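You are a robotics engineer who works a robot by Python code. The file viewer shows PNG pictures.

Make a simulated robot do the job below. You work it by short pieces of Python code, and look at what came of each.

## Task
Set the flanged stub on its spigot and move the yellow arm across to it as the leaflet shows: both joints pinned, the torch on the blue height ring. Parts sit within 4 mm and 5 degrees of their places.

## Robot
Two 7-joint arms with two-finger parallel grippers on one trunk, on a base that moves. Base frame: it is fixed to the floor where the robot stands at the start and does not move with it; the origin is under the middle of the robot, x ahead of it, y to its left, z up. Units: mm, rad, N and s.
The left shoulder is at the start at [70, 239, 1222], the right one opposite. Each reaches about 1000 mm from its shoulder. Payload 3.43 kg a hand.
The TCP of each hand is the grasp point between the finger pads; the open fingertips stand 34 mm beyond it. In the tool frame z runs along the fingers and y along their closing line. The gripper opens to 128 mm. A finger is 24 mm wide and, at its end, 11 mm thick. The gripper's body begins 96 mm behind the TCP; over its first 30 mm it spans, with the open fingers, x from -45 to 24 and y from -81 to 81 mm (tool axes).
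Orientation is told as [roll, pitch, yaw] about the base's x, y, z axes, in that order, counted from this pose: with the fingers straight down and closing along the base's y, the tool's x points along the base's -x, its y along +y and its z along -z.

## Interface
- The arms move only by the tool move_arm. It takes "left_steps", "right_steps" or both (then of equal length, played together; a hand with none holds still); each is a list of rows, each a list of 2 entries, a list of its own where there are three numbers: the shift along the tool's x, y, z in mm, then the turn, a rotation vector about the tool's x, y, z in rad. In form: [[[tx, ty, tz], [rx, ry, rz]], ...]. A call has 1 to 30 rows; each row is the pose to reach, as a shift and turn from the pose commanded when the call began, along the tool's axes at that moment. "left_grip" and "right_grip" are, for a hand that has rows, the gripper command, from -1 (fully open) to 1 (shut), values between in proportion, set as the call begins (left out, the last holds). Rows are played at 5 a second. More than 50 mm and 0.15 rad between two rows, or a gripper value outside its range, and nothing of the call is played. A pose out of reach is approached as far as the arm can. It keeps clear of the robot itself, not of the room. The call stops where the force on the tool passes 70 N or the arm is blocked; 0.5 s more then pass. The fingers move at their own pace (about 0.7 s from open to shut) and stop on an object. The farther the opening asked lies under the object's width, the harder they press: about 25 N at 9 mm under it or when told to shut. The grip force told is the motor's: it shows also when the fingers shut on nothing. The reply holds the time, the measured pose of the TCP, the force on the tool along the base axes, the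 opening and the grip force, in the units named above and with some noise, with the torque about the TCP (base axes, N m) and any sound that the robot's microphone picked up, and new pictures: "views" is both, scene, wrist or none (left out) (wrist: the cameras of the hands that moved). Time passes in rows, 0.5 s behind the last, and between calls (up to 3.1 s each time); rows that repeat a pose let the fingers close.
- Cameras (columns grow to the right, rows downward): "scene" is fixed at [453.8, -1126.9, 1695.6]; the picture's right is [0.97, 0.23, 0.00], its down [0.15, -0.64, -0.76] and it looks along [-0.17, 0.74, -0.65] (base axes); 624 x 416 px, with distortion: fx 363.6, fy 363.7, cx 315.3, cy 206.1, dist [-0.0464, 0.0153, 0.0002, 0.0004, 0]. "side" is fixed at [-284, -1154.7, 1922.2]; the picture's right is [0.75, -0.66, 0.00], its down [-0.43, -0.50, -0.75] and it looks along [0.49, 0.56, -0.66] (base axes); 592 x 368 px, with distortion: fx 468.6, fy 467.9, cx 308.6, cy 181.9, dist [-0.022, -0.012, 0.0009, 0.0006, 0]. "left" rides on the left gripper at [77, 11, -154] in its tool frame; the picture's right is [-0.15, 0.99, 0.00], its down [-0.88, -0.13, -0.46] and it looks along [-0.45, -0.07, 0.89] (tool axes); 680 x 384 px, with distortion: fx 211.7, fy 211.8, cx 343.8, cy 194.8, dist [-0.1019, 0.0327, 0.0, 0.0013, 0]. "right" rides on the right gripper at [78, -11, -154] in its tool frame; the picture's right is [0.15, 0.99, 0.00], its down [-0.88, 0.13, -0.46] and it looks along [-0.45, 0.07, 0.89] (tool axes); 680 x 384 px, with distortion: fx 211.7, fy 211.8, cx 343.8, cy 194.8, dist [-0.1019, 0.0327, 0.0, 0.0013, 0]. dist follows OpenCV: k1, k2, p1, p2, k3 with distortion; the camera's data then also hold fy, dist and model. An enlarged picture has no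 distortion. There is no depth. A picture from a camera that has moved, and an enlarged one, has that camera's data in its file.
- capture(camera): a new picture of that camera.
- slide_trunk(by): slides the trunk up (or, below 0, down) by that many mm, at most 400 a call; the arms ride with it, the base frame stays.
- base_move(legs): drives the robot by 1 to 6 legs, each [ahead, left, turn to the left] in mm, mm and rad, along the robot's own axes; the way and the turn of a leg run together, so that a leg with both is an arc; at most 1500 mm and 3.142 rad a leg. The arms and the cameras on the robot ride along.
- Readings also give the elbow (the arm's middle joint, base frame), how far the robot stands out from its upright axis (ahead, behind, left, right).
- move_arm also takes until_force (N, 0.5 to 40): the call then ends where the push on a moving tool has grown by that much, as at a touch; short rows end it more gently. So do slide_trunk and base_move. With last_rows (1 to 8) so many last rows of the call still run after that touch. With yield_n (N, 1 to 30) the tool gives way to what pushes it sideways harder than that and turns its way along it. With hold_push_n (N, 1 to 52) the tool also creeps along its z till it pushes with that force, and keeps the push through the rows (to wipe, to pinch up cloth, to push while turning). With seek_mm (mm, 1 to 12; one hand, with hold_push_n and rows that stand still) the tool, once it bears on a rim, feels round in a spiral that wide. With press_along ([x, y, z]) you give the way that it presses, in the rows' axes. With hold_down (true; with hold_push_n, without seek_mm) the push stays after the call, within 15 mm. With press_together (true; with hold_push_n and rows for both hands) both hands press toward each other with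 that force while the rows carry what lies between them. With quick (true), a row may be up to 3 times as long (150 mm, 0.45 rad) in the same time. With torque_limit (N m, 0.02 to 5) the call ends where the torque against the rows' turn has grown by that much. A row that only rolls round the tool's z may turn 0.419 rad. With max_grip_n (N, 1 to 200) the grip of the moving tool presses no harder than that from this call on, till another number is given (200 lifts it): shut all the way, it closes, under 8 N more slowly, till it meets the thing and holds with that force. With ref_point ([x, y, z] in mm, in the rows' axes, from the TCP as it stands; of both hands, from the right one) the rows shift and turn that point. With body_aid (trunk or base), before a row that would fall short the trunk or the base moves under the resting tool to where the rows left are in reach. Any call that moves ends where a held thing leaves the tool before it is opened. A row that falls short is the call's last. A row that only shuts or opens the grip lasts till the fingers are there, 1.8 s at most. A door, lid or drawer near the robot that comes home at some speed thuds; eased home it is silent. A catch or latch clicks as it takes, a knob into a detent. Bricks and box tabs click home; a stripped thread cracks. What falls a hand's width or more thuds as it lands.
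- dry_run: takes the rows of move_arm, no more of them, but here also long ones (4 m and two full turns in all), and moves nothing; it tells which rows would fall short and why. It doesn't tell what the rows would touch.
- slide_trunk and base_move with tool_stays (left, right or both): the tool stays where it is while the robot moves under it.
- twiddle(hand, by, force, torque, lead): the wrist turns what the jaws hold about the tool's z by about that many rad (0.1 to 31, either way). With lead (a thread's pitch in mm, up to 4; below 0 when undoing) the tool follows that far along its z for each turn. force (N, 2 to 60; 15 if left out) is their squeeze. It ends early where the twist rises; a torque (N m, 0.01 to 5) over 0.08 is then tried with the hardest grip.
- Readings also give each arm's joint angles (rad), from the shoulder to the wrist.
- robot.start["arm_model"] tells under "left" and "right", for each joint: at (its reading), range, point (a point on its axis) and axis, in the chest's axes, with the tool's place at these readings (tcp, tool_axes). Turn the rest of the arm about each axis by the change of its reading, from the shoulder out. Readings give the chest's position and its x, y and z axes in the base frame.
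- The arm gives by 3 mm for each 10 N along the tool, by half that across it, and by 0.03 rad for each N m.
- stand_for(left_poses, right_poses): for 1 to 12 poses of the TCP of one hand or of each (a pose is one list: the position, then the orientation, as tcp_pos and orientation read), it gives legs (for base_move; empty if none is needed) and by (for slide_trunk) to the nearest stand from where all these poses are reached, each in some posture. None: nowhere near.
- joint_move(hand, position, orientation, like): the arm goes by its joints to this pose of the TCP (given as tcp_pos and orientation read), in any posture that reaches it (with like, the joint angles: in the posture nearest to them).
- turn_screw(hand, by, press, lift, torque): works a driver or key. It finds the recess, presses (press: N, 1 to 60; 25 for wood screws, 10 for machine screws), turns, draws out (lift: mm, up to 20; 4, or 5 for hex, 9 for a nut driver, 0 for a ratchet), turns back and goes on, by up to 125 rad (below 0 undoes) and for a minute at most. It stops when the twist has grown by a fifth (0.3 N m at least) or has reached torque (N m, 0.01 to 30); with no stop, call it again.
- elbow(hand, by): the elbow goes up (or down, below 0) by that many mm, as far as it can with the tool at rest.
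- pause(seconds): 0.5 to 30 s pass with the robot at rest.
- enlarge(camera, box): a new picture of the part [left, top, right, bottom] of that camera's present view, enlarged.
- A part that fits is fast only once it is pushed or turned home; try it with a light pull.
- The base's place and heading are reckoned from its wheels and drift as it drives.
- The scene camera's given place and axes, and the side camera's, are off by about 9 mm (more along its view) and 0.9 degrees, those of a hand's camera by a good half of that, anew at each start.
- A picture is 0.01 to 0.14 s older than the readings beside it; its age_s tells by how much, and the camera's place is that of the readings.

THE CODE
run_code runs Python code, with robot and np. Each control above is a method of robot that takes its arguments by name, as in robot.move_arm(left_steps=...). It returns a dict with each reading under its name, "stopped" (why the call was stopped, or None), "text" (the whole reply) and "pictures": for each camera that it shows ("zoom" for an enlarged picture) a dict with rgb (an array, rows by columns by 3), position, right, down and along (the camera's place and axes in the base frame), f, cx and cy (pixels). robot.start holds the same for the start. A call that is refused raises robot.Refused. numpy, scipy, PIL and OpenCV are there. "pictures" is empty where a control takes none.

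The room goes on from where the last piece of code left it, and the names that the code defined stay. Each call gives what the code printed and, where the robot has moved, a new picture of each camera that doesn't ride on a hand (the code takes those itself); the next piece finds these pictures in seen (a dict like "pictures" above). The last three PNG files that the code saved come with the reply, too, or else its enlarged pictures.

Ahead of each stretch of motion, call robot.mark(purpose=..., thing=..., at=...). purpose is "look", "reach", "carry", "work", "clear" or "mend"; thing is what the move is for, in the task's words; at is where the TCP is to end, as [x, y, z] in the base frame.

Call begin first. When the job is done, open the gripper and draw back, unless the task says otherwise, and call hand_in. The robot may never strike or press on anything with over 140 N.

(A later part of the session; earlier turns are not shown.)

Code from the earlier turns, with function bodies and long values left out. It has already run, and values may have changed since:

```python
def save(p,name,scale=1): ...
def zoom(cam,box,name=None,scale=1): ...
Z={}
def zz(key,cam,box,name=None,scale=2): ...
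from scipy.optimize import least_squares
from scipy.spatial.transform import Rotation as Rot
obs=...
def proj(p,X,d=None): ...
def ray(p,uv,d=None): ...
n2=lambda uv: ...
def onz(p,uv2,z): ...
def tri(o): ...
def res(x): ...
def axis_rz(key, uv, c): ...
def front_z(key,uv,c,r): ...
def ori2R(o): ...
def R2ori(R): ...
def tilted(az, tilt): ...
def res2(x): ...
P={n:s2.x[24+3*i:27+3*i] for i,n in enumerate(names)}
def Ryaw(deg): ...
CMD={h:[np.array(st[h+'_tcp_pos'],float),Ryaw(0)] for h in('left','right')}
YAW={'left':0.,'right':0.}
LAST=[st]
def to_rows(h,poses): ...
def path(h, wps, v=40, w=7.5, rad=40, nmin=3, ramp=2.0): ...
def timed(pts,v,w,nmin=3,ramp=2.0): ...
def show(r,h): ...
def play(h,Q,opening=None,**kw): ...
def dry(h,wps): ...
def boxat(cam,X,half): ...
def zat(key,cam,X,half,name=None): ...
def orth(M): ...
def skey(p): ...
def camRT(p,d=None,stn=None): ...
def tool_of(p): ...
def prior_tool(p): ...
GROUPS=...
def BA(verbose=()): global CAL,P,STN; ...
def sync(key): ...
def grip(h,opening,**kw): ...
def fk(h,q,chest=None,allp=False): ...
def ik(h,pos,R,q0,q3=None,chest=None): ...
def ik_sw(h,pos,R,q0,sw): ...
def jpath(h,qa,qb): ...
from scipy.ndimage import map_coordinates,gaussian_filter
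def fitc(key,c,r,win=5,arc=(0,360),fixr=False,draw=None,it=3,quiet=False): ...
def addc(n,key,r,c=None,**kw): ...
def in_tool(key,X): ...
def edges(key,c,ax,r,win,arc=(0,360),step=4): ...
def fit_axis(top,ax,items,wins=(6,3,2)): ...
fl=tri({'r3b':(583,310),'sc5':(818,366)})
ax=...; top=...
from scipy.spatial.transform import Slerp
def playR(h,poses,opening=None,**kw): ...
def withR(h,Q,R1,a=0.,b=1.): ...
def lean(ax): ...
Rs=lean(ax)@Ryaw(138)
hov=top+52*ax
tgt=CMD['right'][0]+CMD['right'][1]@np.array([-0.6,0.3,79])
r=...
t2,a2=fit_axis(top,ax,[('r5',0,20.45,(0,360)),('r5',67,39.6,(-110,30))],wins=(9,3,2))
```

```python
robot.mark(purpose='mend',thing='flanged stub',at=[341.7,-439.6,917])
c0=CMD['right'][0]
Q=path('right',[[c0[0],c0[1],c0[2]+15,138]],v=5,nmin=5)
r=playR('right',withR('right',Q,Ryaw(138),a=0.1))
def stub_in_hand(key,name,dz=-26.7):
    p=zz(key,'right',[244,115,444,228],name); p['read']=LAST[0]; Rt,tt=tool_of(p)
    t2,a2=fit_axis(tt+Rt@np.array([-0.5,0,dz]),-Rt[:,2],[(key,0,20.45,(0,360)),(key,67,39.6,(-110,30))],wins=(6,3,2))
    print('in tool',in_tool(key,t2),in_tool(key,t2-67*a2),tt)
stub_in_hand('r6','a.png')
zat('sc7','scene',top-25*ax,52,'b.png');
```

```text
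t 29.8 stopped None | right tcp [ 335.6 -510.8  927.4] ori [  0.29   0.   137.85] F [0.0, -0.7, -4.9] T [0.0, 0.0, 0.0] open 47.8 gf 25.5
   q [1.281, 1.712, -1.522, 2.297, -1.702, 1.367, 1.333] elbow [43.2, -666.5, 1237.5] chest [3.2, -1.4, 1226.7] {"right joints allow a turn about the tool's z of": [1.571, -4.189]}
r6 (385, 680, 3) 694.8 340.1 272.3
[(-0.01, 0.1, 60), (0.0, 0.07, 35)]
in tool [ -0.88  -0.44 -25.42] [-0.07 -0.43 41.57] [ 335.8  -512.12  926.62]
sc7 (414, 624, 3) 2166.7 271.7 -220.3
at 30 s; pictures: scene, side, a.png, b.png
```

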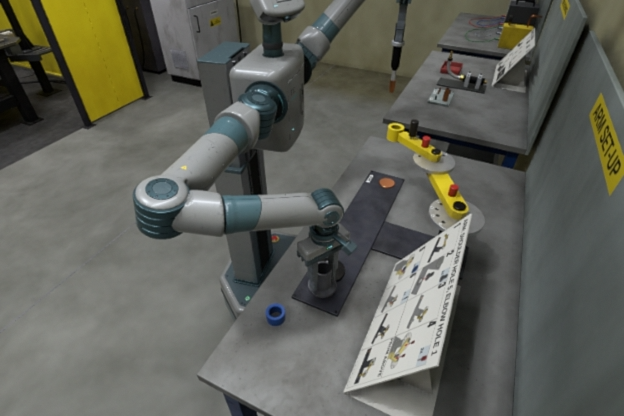

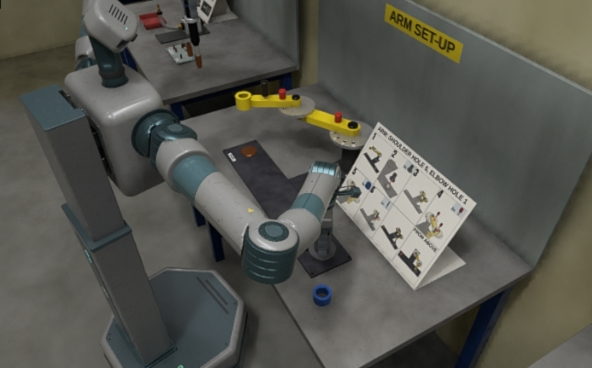

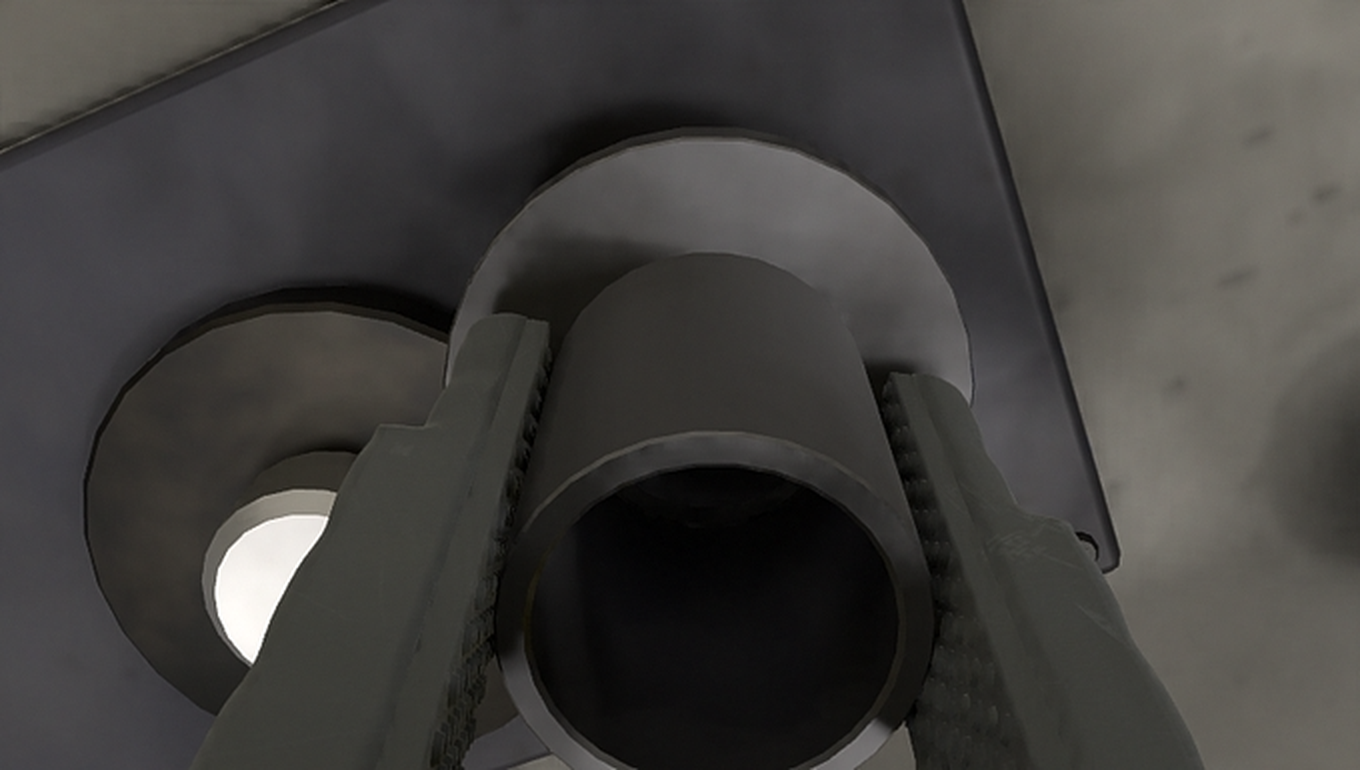

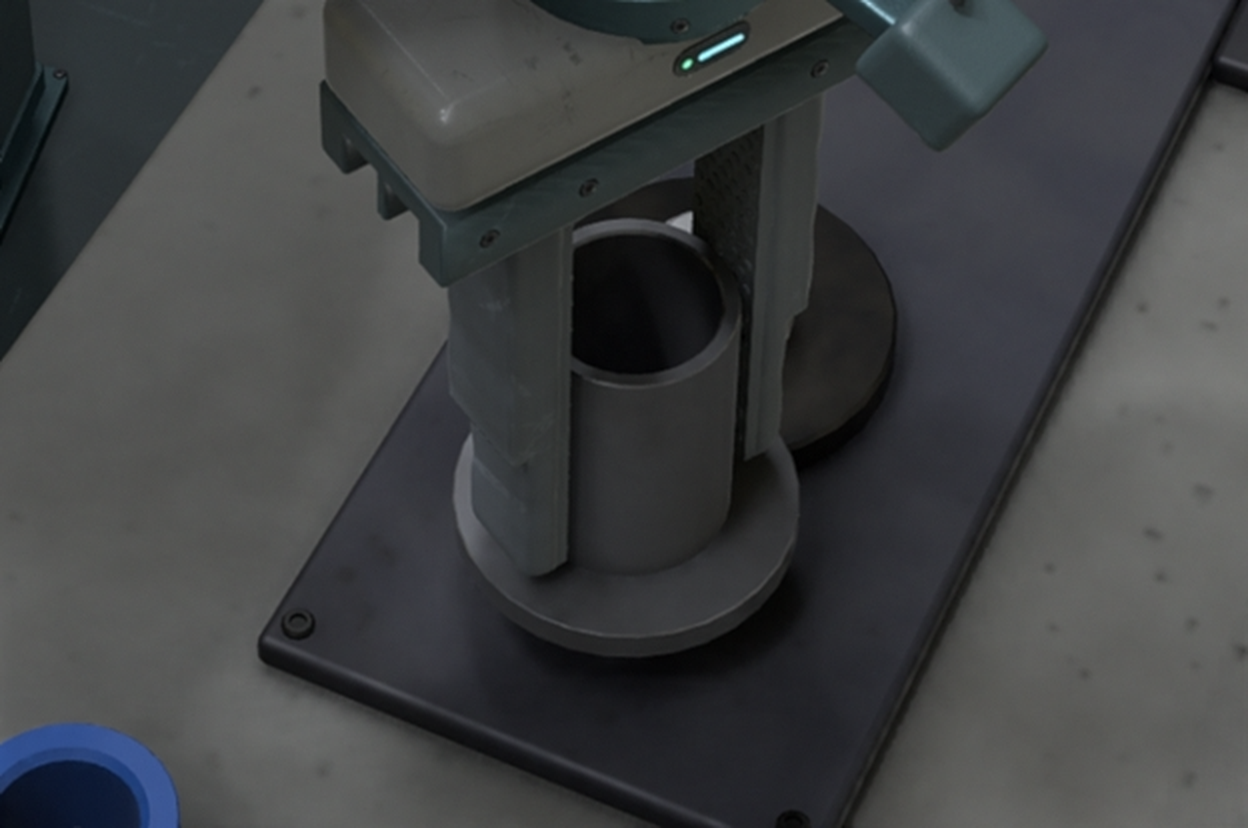

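```python
Rt,tt=tool_of(Z['r6'])
c1,_=fitc('r6',P['spig'],16.6,win=6,fixr=True,arc=(-30,100),draw='c.png'); print('rel',c1-tt)
d=(c1-tt)[:2]-(Rt@np.array([0,-0.4,0]))[:2]
c0=CMD['right'][0]; tx,ty=c0[:2]+d; print(c0,tx,ty)
assert np.linalg.norm([tx-341.7,ty+439.6])<3
r=play('right',path('right',[[c0[0],c0[1],947,138],[tx,ty,947,138],[tx,ty,940,138]],v=11,rad=[8,7]))
stub_in_hand('r7','a.png')
zat('sc8','scene',[341,-439,900],52,'b.png');
```

```text
r6 c [ 342.06 -440.69  887.08] r 16.6 n 44 / 44 med 0.06
rel [  6.26  71.43 -39.53]
[ 334.15 -511.61  927.42] 340.1441556319847 -440.4742945652869
t 32.3 stopped None | right tcp [ 342.2 -440.   939.2] ori [  0.34  -0.11 137.85] F [0.2, 0.2, -5.5] T [-0.03, -0.02, 0.02] open 47.8 gf 24.7
   q [1.272, 1.587, -1.459, 2.428, -1.709, 1.447, 1.585] elbow [97.0, -666.6, 1226.0] chest [3.5, -1.1, 1228.0] {"right joints allow a turn about the tool's z of": [1.396, -4.538]}
r7 (385, 680, 3) 694.8 340.1 272.3
[(0.02, 0.11, 71), (-0.0, 0.11, 35)]
in tool [  0.    -0.06 -26.33] [ 0.19 -0.56 40.67] [ 342.62 -440.5   938.84]
sc8 (414, 624, 3) 2169.3 223.9 -124.6
at 32 s; pictures: scene, side, c.png, a.png, b.png
```

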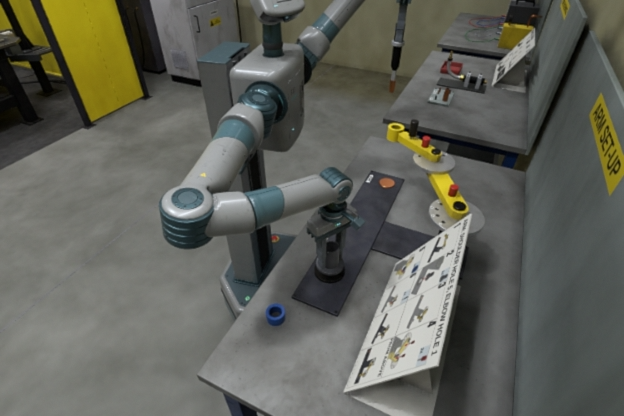

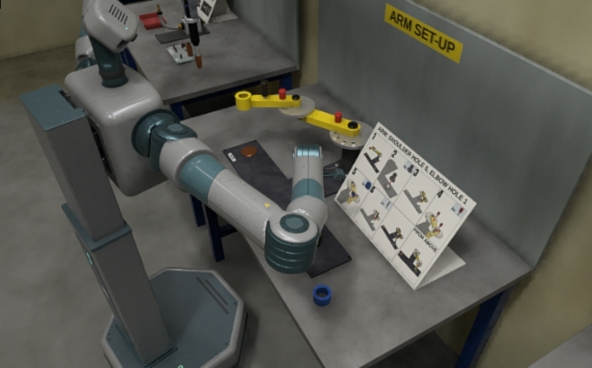

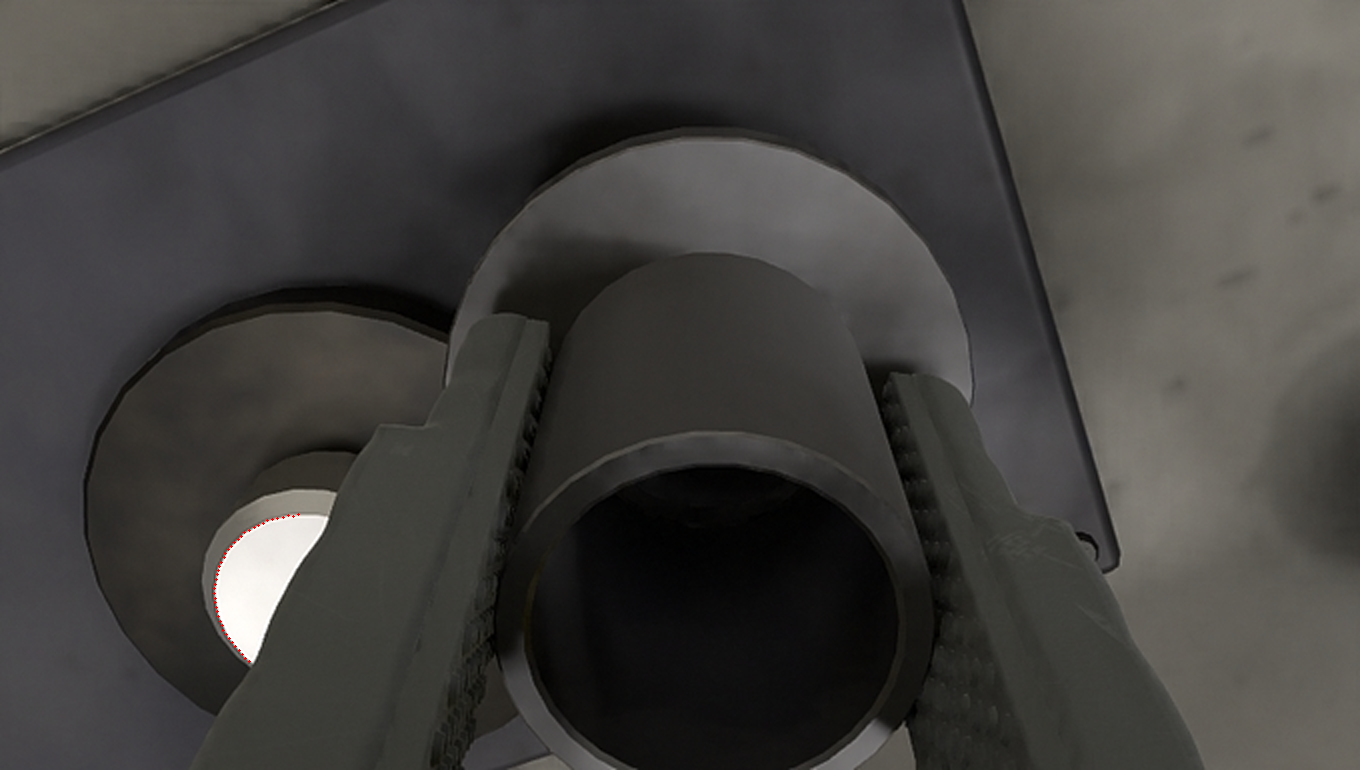

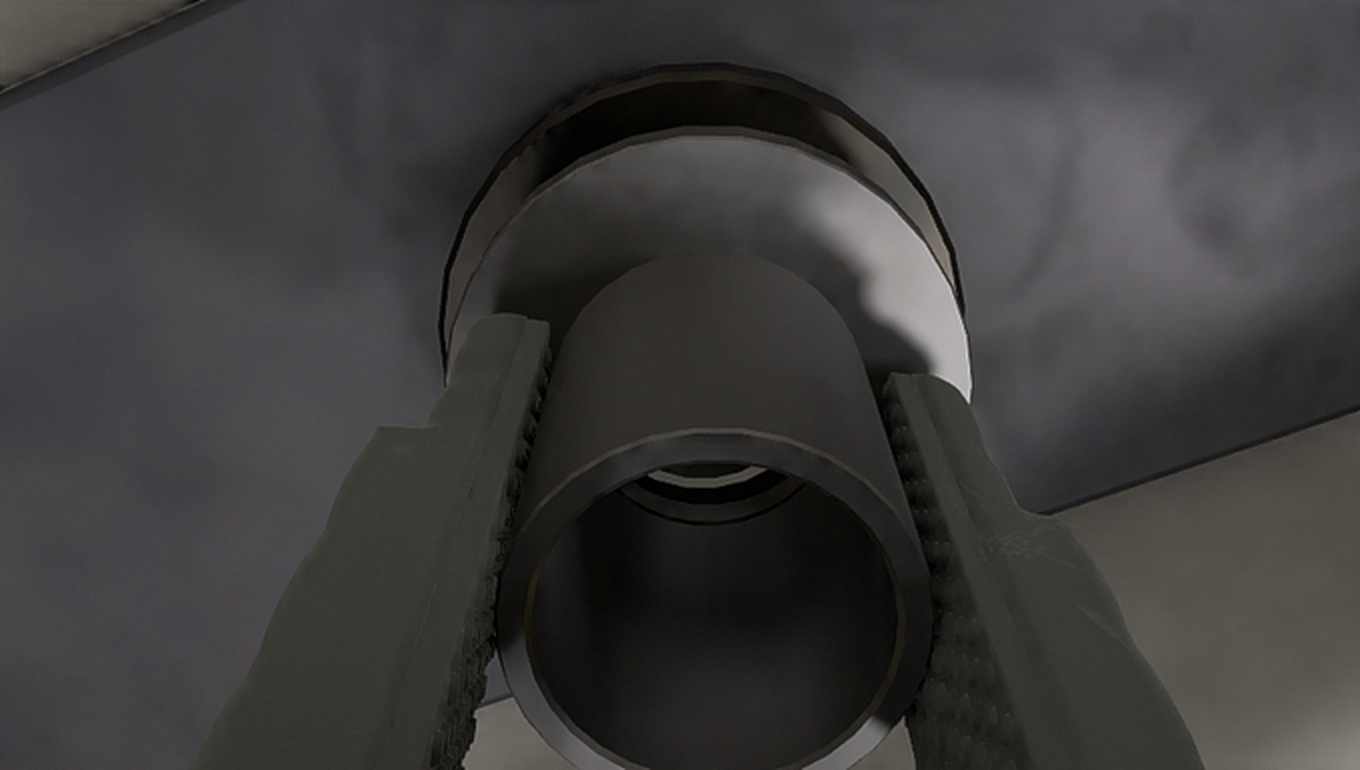

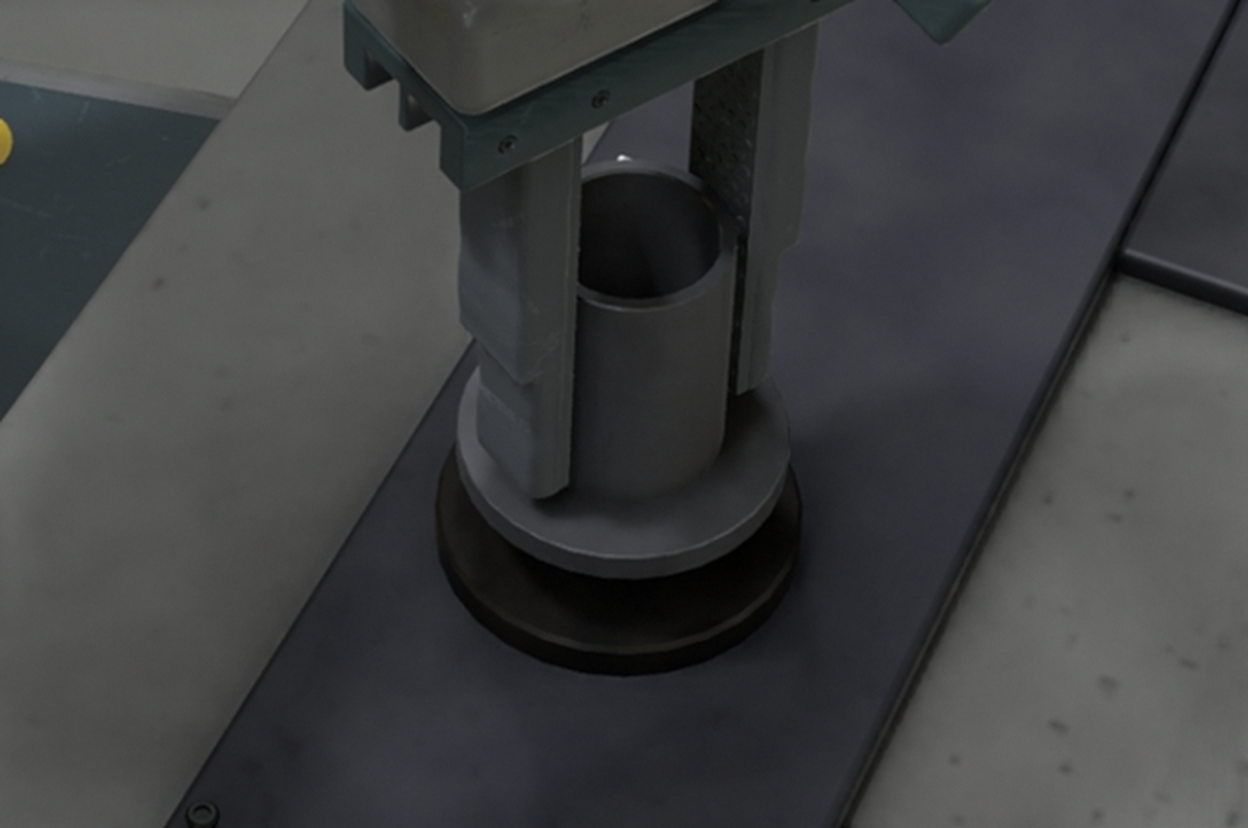

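```python
robot.mark(purpose='carry',thing='flanged stub',at=[341.7,-439.6,917])
c0=CMD['right'][0]
Q=[np.array([c0[0]-0.4,c0[1]+0.3,z,138]) for z in (937,933,929,925,921,918.5,916.5,915)]
r=play('right',Q,until_force=9)
zat('sc9','scene',[341,-439,900],52,'b.png');
```

```text
t 34.8 stopped stopped in row 8 (right hand): the force on the tool changed by as much as was asked; the commanded pose now lies on the row's line, as far along as the tool got | right tcp [ 342.3 -439.7  918.6] ori [  0.17   0.   137.8 ] F [0.8, 0.0, -2.7] T [0.05, -0.07, -0.02] open 47.8 gf 24.9
   q [1.227, 1.578, -1.487, 2.421, -1.768, 1.398, 1.595] elbow [98.0, -664.9, 1220.1] chest [3.2, -1.0, 1227.9] {"right joints allow a turn about the tool's z of": [1.396, -4.538], 'stopped in row 8 (right hand)': "the force on the tool changed by as much as was asked; the commanded pose now lies on the row's line, as far along as the tool got"}
sc9 (414, 624, 3) 2169.3 223.9 -124.6
at 35 s; pictures: scene, side, b.png
```

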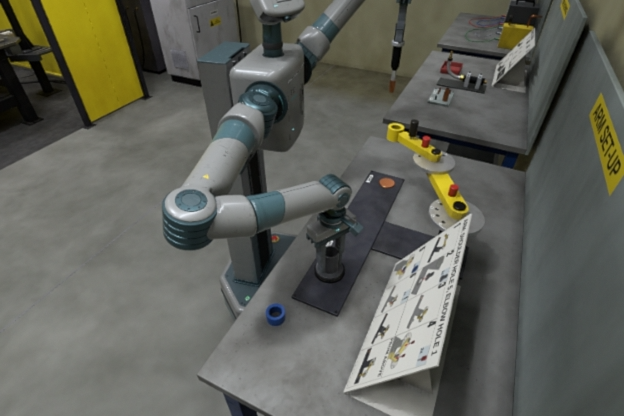

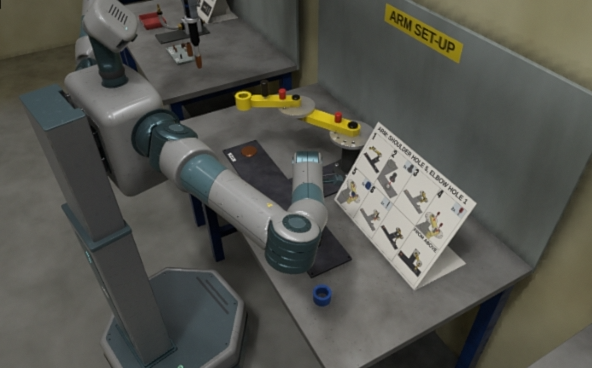

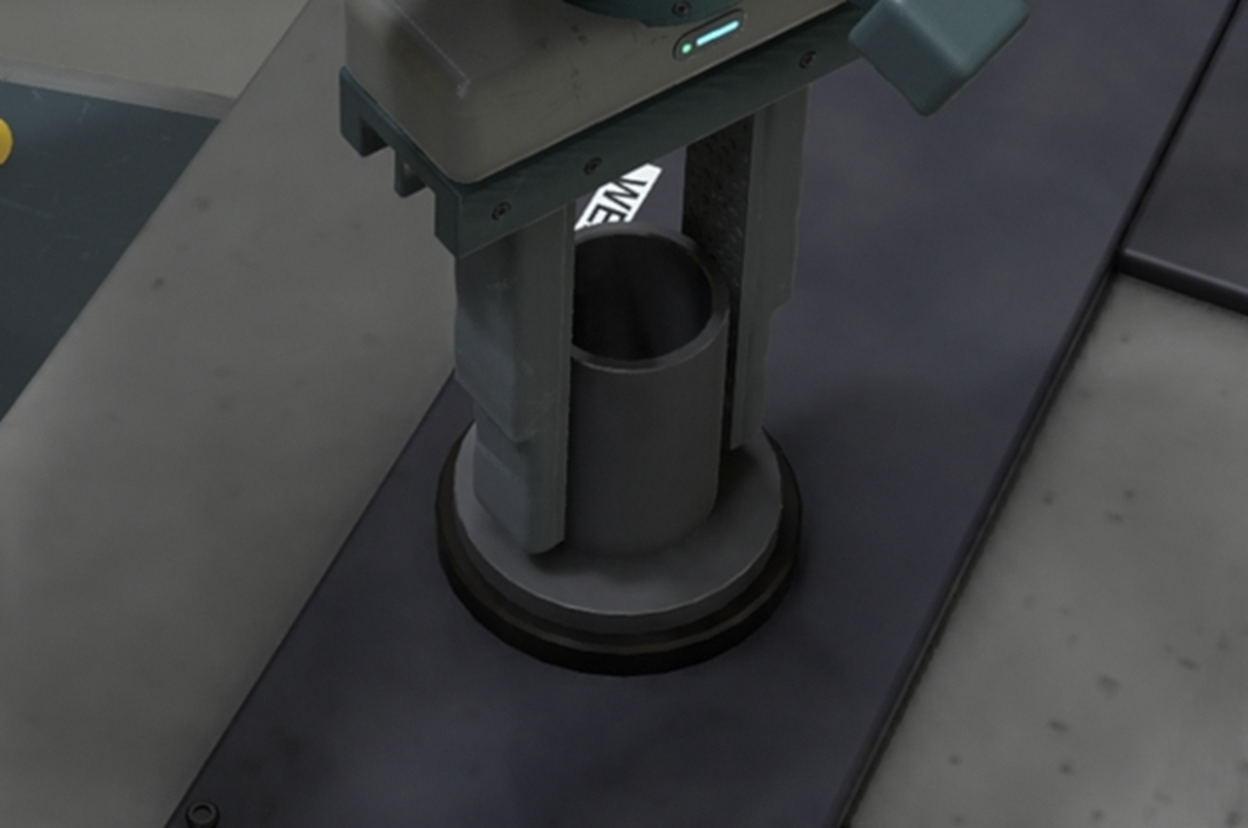

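```python
c0=CMD['right'][0]
Q=path('right',[[c0[0],c0[1],1030,138],[490,-200,1200,138],[567.2,-52,1200,138],[567.2,-52,1168,138]],v=40,rad=[40,70,28])
rr=robot.dry_run(right_steps=to_rows('right',[(q[:3],Ryaw(q[3])) for q in Q])); print(rr['text'],len(Q))
assert 'every row' in rr['text']
robot.mark(purpose='clear',thing='flanged stub',at=[float(c0[0]),float(c0[1]),float(c0[2])])
r=grip('right',66)
robot.mark(purpose='reach',thing='elbow pin',at=[567,-52,1126])
r=play('right',Q)
zat('r8','right',[570,-55,1085],90,'a.png'); zat('r8s','right',[640,-270,1050],80,'b.png'); zat('sc10','scene',[341,-439,900],52,'c.png');
```

```text
every row is in reach 18
t 35.5 stopped None | right tcp [ 342.3 -439.4  918.6] ori [  0.29   0.   137.85] F [0.7, 0.7, 1.1] T [0.0, 0.0, -0.04] open 65.7 gf 0.0
   q [1.227, 1.578, -1.487, 2.419, -1.766, 1.398, 1.593] elbow [97.4, -669.5, 1222.5] chest [3.1, -0.7, 1228.0] {"right joints allow a turn about the tool's z of": [1.396, -4.538]}
t 40.4 stopped None | right tcp [ 563.5  -51.  1167.4] ori [  0.11  -0.06 138.37] F [-0.3, 0.3, 0.8] T [0.01, 0.01, 0.0] open 65.7 gf 0.0
   q [1.887, 0.387, -1.525, 1.721, -1.257, 1.684, 2.086] elbow [458.7, -373.1, 1355.6] chest [5.2, 1.0, 1228.6] {"right joints allow a turn about the tool's z of": [1.571, -5.061]}
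r8 (385, 680, 3) 771.3 324.4 346.9
r8s (385, 680, 3) 793.1 -257.7 790.4
sc10 (414, 624, 3) 2169.3 223.9 -124.6
at 40 s; pictures: scene, side, a.png, b.png, c.png
```

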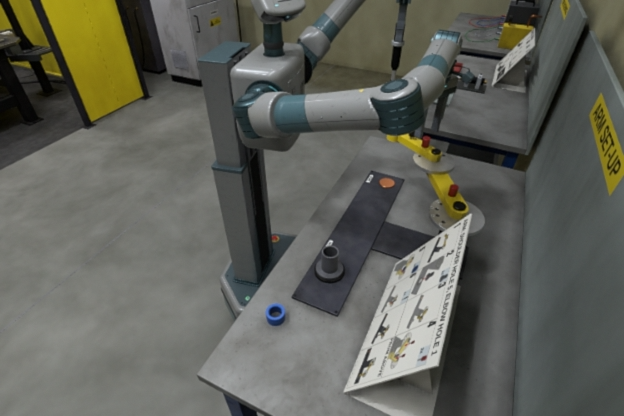

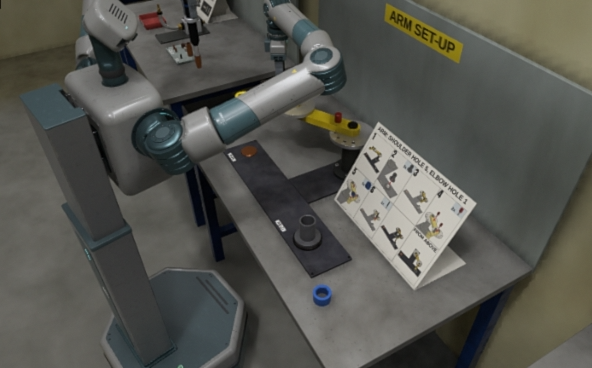

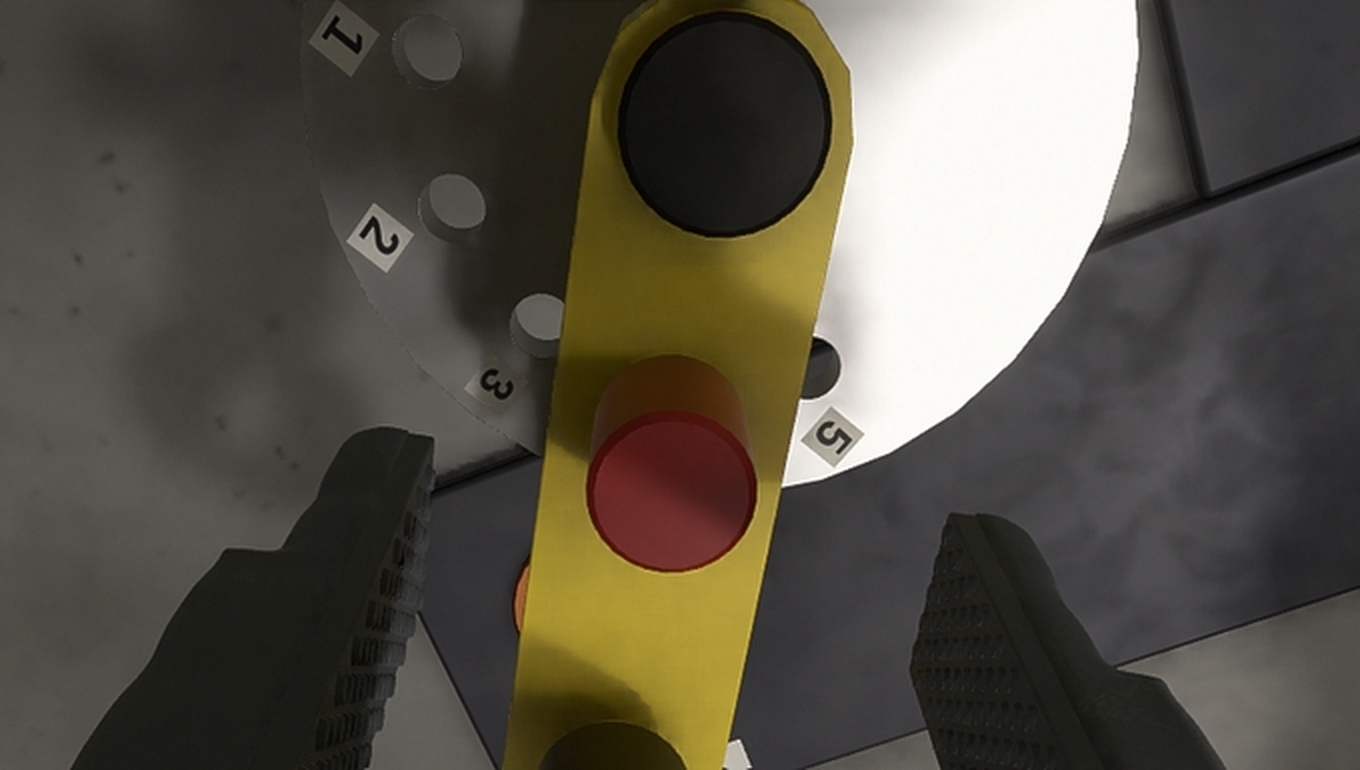

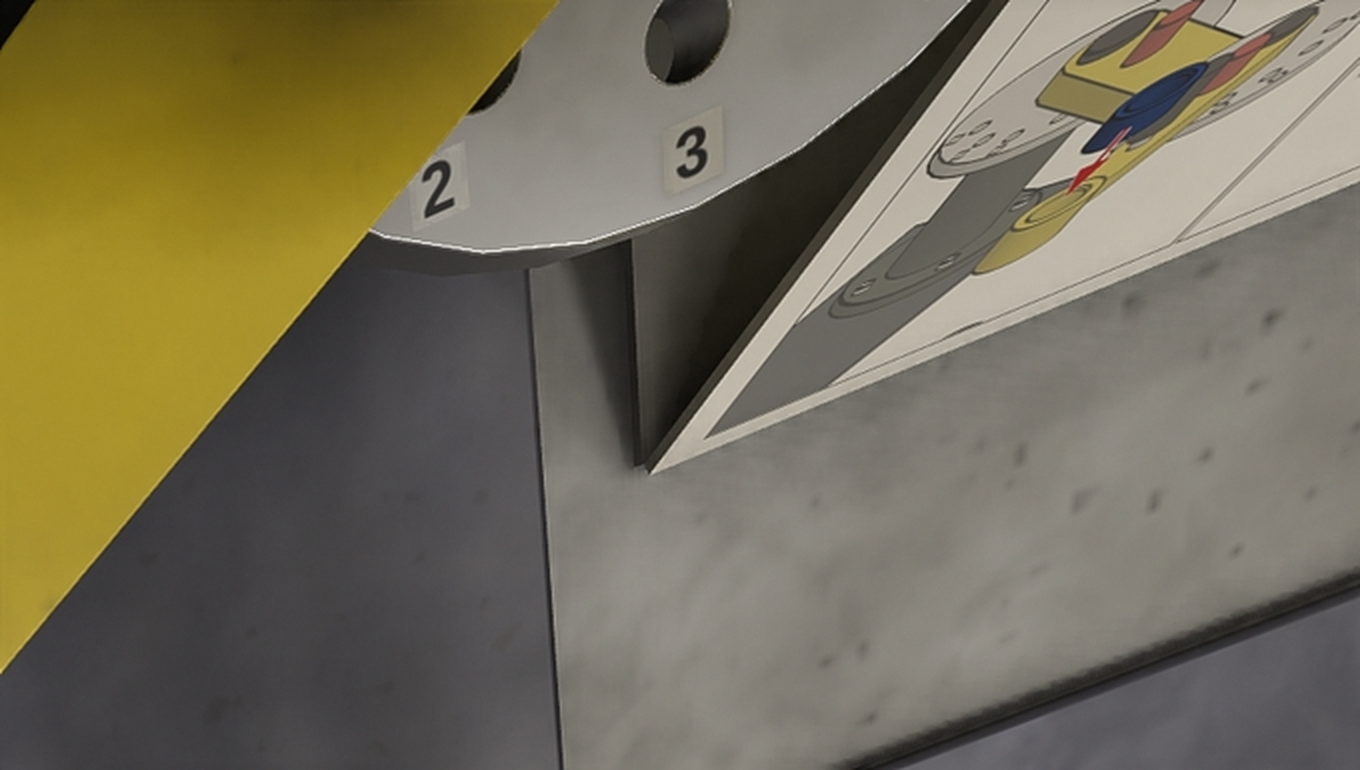

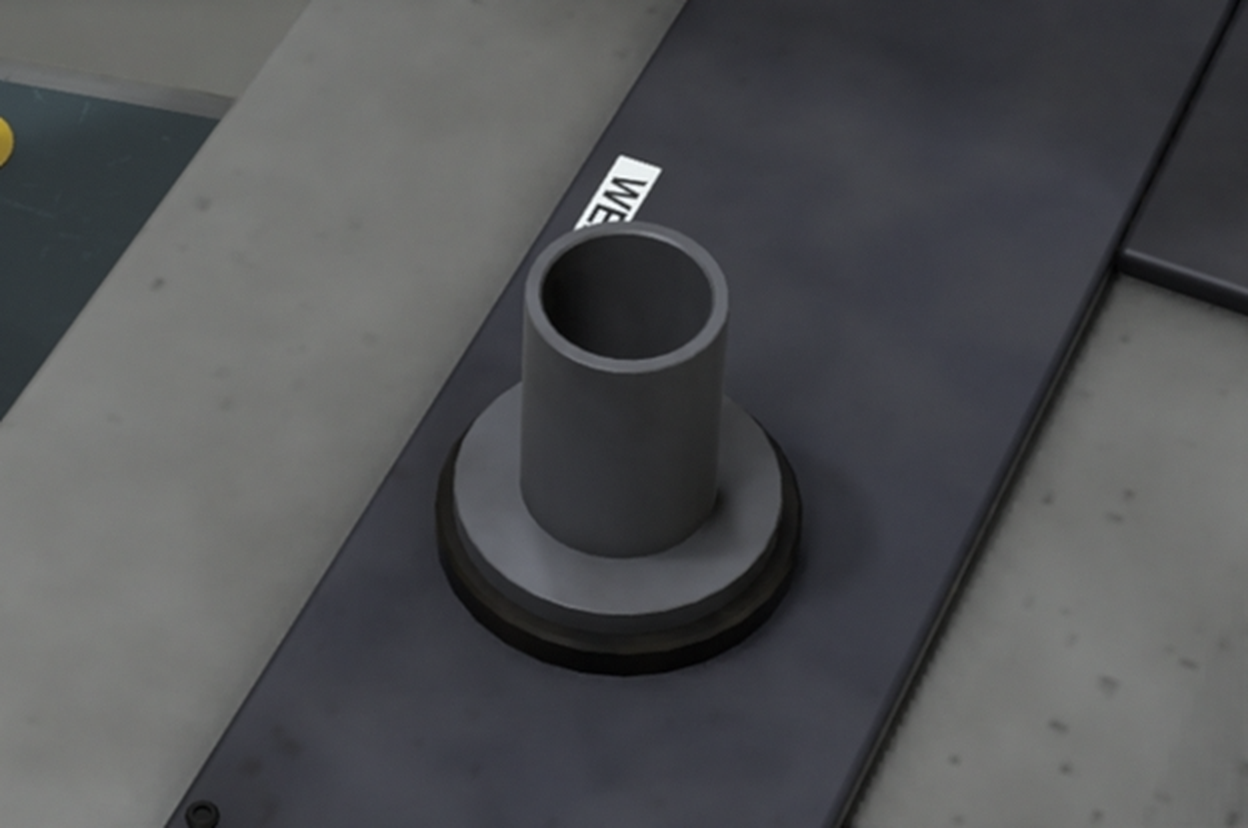

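```python
fitc('sc10',[341.7,-439.6,944],20.2,win=3)
Rt,tt=tool_of(Z['r8']); print(tt,np.degrees(R2ori(Rt)))
M={}
for n,uv,rad,dz in [('elpin',(672,492),12,-1),('elcap',(725,124),15,-1),('el1',(428,51),5.5,0),('el2',(452,208),5.5,0),('el5',(809,368),5.5,0)]:
    M[n],_=fitc('r8',onz(Z['r8'],uv,P[n][2]+dz),rad,win=2.5,fixr=(n=='el5'),arc=((150,320) if n=='el5' else (0,360))); print('   ',n,M[n]-P[n])
M['disc'],_=fitc('r8',list(M['elcap'][:2])+[P['el1'][2]],65.5,win=6,arc=[(50,95),(155,240)],draw='a.png')
for n in ('elpin','el1','el2','el5'):
    d=(M[n]-M['elcap'])[:2]; print(n,np.linalg.norm(d),np.degrees(np.arctan2(d[1],d[0])))
print('pin in tool',Rt.T@(M['elpin']-tt))
print('lf_bl',onz(Z['r8s'],(649,474),P['lf_bl'][2])-P['lf_bl'],'sh3',fitc('r8s',onz(Z['r8s'],(688,32),P['sh3'][2]),5.5,win=3)[0]-P['sh3'])
HOLD0,_=fitc('sc3',[468,37.7,1097.5],27,win=3); fitc('l3',onz(Z['l3'],(710,392),1097.5),27,win=4)
for n in ('shcap','elcap','hex','shpin','sh3','sh4','sh5'): print(n,P[n])
```

```text
sc10 c [ 341.51 -440.87  944.  ] r 19.81 n 121 / 120 med 0.06
[ 563.35  -50.72 1167.  ] [  0.05   0.01 138.28]
r8 c [ 567.19  -51.64 1117.9 ] r 11.93 n 121 / 120 med 0.03
    elpin [ 0.17  0.42 -1.  ]
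r8 c [ 601.17  -82.58 1094.57] r 14.92 n 121 / 120 med 0.05
    elcap [-0.13  0.17 -1.  ]
r8 c [ 632.14  -48.49 1062.63] r 5.43 n 112 / 120 med 0.12
    el1 [0.01 0.17 0.  ]
r8 c [ 610.97  -37.69 1062.62] r 5.41 n 107 / 120 med 0.09
    el2 [0.03 0.21 0.  ]
r8 c [ 556.49  -72.82 1062.61] r 5.5 n 58 / 57 med 0.04
    el5 [-0.    0.43  0.  ]
r8 c [ 601.3   -82.65 1062.63] r 65.61 n 44 / 44 med 0.1
elpin 45.95453108884469 137.68412189630973
el1 46.05193828117907 47.73946265948441
el2 45.93929320978483 77.68849928069965
el5 45.738357960261744 167.68238752343285
pin in tool [ 3.48 -1.92 49.09]
r8s c [ 615.04 -280.17 1023.55] r 5.56 n 80 / 120 med 0.06
lf_bl [-0.43  0.09  0.  ] sh3 [-0.72  0.3   0.  ]
sc3 c [ 468.75   42.38 1097.5 ] r 27.3 n 98 / 120 med 0.22
l3 c [ 467.66   37.6  1097.5 ] r 26.82 n 119 / 120 med 0.08
shcap [ 669.68 -291.79 1056.89]
elcap [ 601.3   -82.74 1095.57]
hex [ 467.78   37.64 1181.08]
shpin [ 652.52 -239.45 1079.59]
sh3 [ 615.76 -280.47 1023.55]
sh4 [ 617.31 -308.94 1023.62]
sh5 [ 632.78 -332.88 1023.58]
at 40 s; pictures: a.png
```

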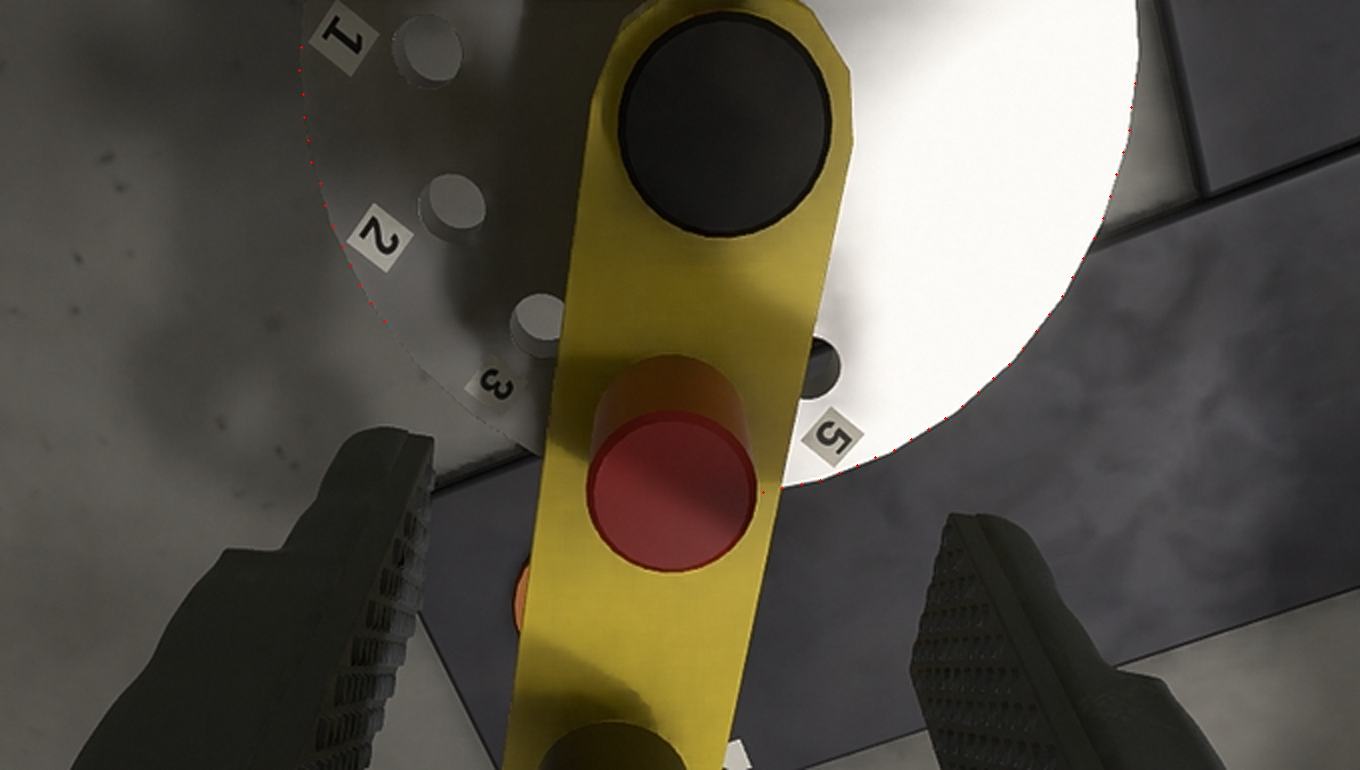

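```python
Rm,tm=prior_tool(Z['r8']); CMD['right']=[tt.copy(),Ryaw(138.3)]; YAW['right']=138.3
E0=M['elcap'][:2].copy(); PIN0=M['elpin'][:2].copy()
robot.mark(purpose='reach',thing='elbow pin',at=[567.2,-51.6,1126])
r=play('right',path('right',[[PIN0[0],PIN0[1],1148,138.3],[PIN0[0],PIN0[1],1126,138.3]],v=16,rad=8),opening=42)
if not r['stopped'] and np.linalg.norm(r['right_contact_force'])<4: r=grip('right',0)
p=zat('r9','right',[580,-62,1085],90,'a.png'); Rt,tt=tool_of(p); print(tt)
c,_=fitc('r9',[tt[0],tt[1],1117.9],12,win=6); print('pin in tool',Rt.T@(c-tt))
c2,_=fitc('r9',M['elcap'],15,win=6); print(c2-tt)
```

```text
t 41.8 stopped None | right tcp [ 567.5  -52.2 1126.2] ori [  0.23  -0.06 138.37] F [-0.2, 0.0, -0.3] T [-0.02, 0.01, -0.01] open 41.8 gf 0.0
   q [1.833, 0.398, -1.555, 1.754, -1.314, 1.639, 2.094] elbow [464.2, -374.5, 1335.5] chest [5.2, 1.0, 1228.6] {"right joints allow a turn about the tool's z of": [1.396, -5.061]}
t 42.4 stopped None | right tcp [ 567.3  -52.  1126. ] ori [  0.34  -0.29 138.37] F [-0.2, 0.8, -0.3] T [0.03, 0.1, 0.02] open 22.4 gf 25.0
   q [1.831, 0.396, -1.557, 1.752, -1.312, 1.641, 2.093] elbow [464.2, -374.5, 1335.5] chest [5.0, 1.2, 1228.6] {'left_mean force': [0.04, -0.2, -5.58], 'right_mean force': [-0.16, 0.06, -0.35], "right joints allow a turn about the tool's z of": [1.396, -5.061]}
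r9 (385, 680, 3) 772.8 320.4 327.9
[ 568.2   -53.43 1126.27]
r9 c [ 567.63  -52.96 1117.9 ] r 11.92 n 111 / 120 med 0.06
pin in tool [-0.74 -0.01  8.37]
r9 c [ 601.48  -83.37 1094.57] r 14.94 n 121 / 120 med 0.03
[ 33.28 -29.94 -31.71]
at 42 s; pictures: scene, side, a.png
```

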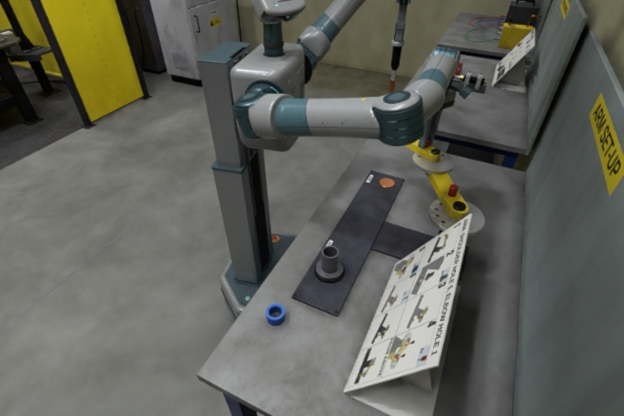

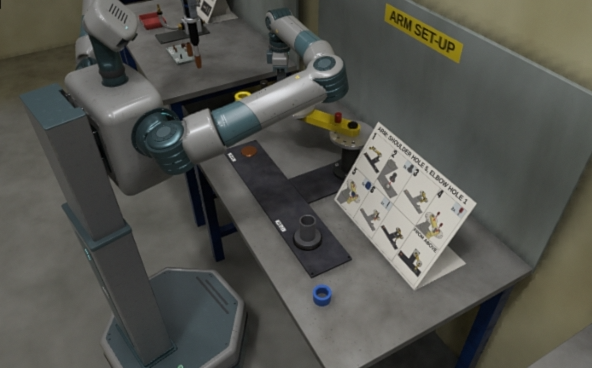

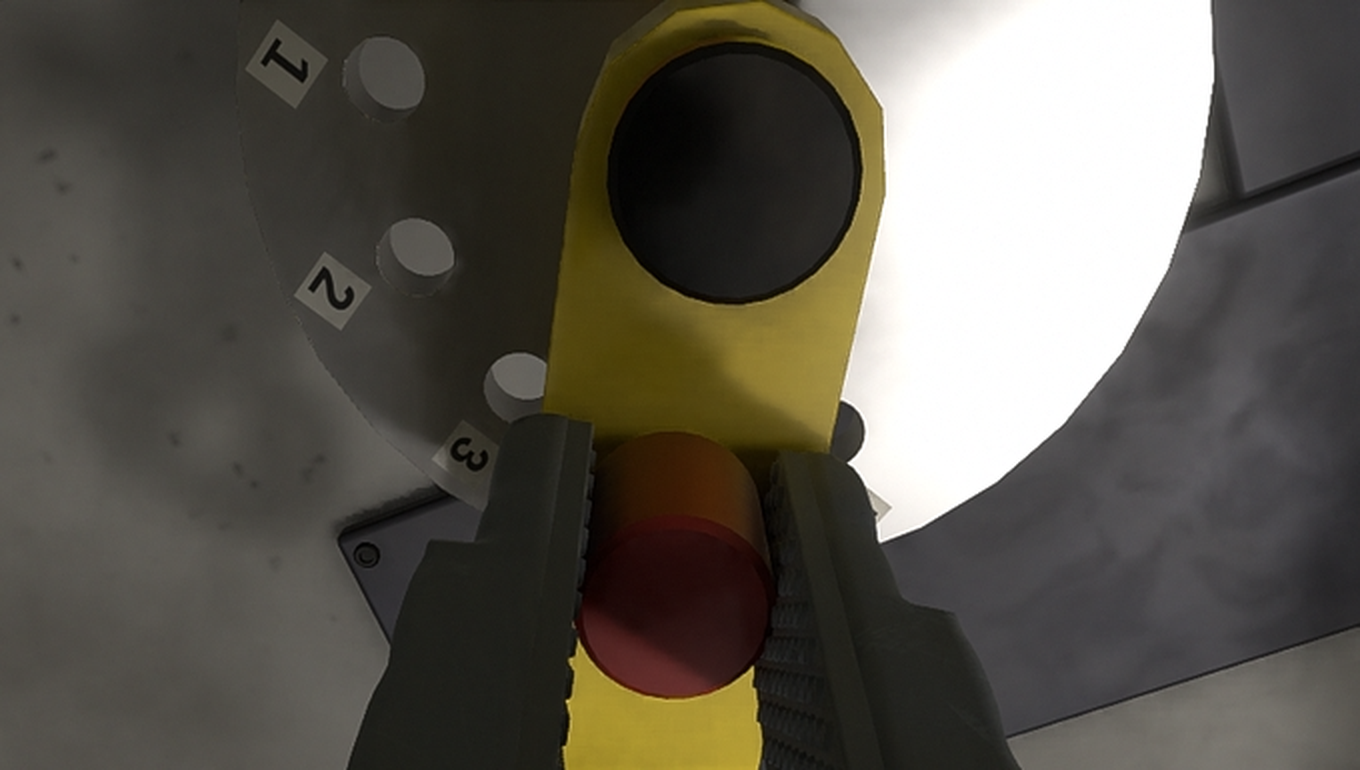

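```python
u=lambda a:np.array([np.cos(np.radians(a)),np.sin(np.radians(a))])
G0=CMD['right'][0].copy(); CE=G0[:2]-46*u(137.8)
e_=CE+46*u(47.8)
robot.mark(purpose='work',thing='yellow arm (elbow joint, by its lifted pin)',at=[float(e_[0]),float(e_[1]),1141])
Q=[np.array([G0[0],G0[1],G0[2]+d,138.3]) for d in (3,8,12.5,15)]+[np.array(list(CE+46*u(137.8-a))+[G0[2]+15,138.3]) for a in (0.7,4,9,15)]
r=play('right',Q,until_force=16)
p=zat('r10','right',[590,-62,1085],90,'a.png'); Rt,tt=tool_of(p); print(tt,CMD['right'][0])
```

```text
t 44.5 stopped None | right tcp [ 576.   -47.9 1142.3] ori [  0.63   0.   138.43] F [-4.2, -3.9, -0.5] T [-0.16, 0.19, 0.02] open 22.4 gf 24.8
   q [1.848, 0.372, -1.548, 1.695, -1.295, 1.669, 2.065] elbow [465.0, -364.0, 1342.7] chest [4.0, 0.3, 1227.5] {"right joints allow a turn about the tool's z of": [1.396, -5.061]}
r10 (385, 680, 3) 770.7 316.6 358.0
[ 576.05  -49.74 1141.55] [ 576.35  -43.87 1141.  ]
at 45 s; pictures: scene, side, a.png
```

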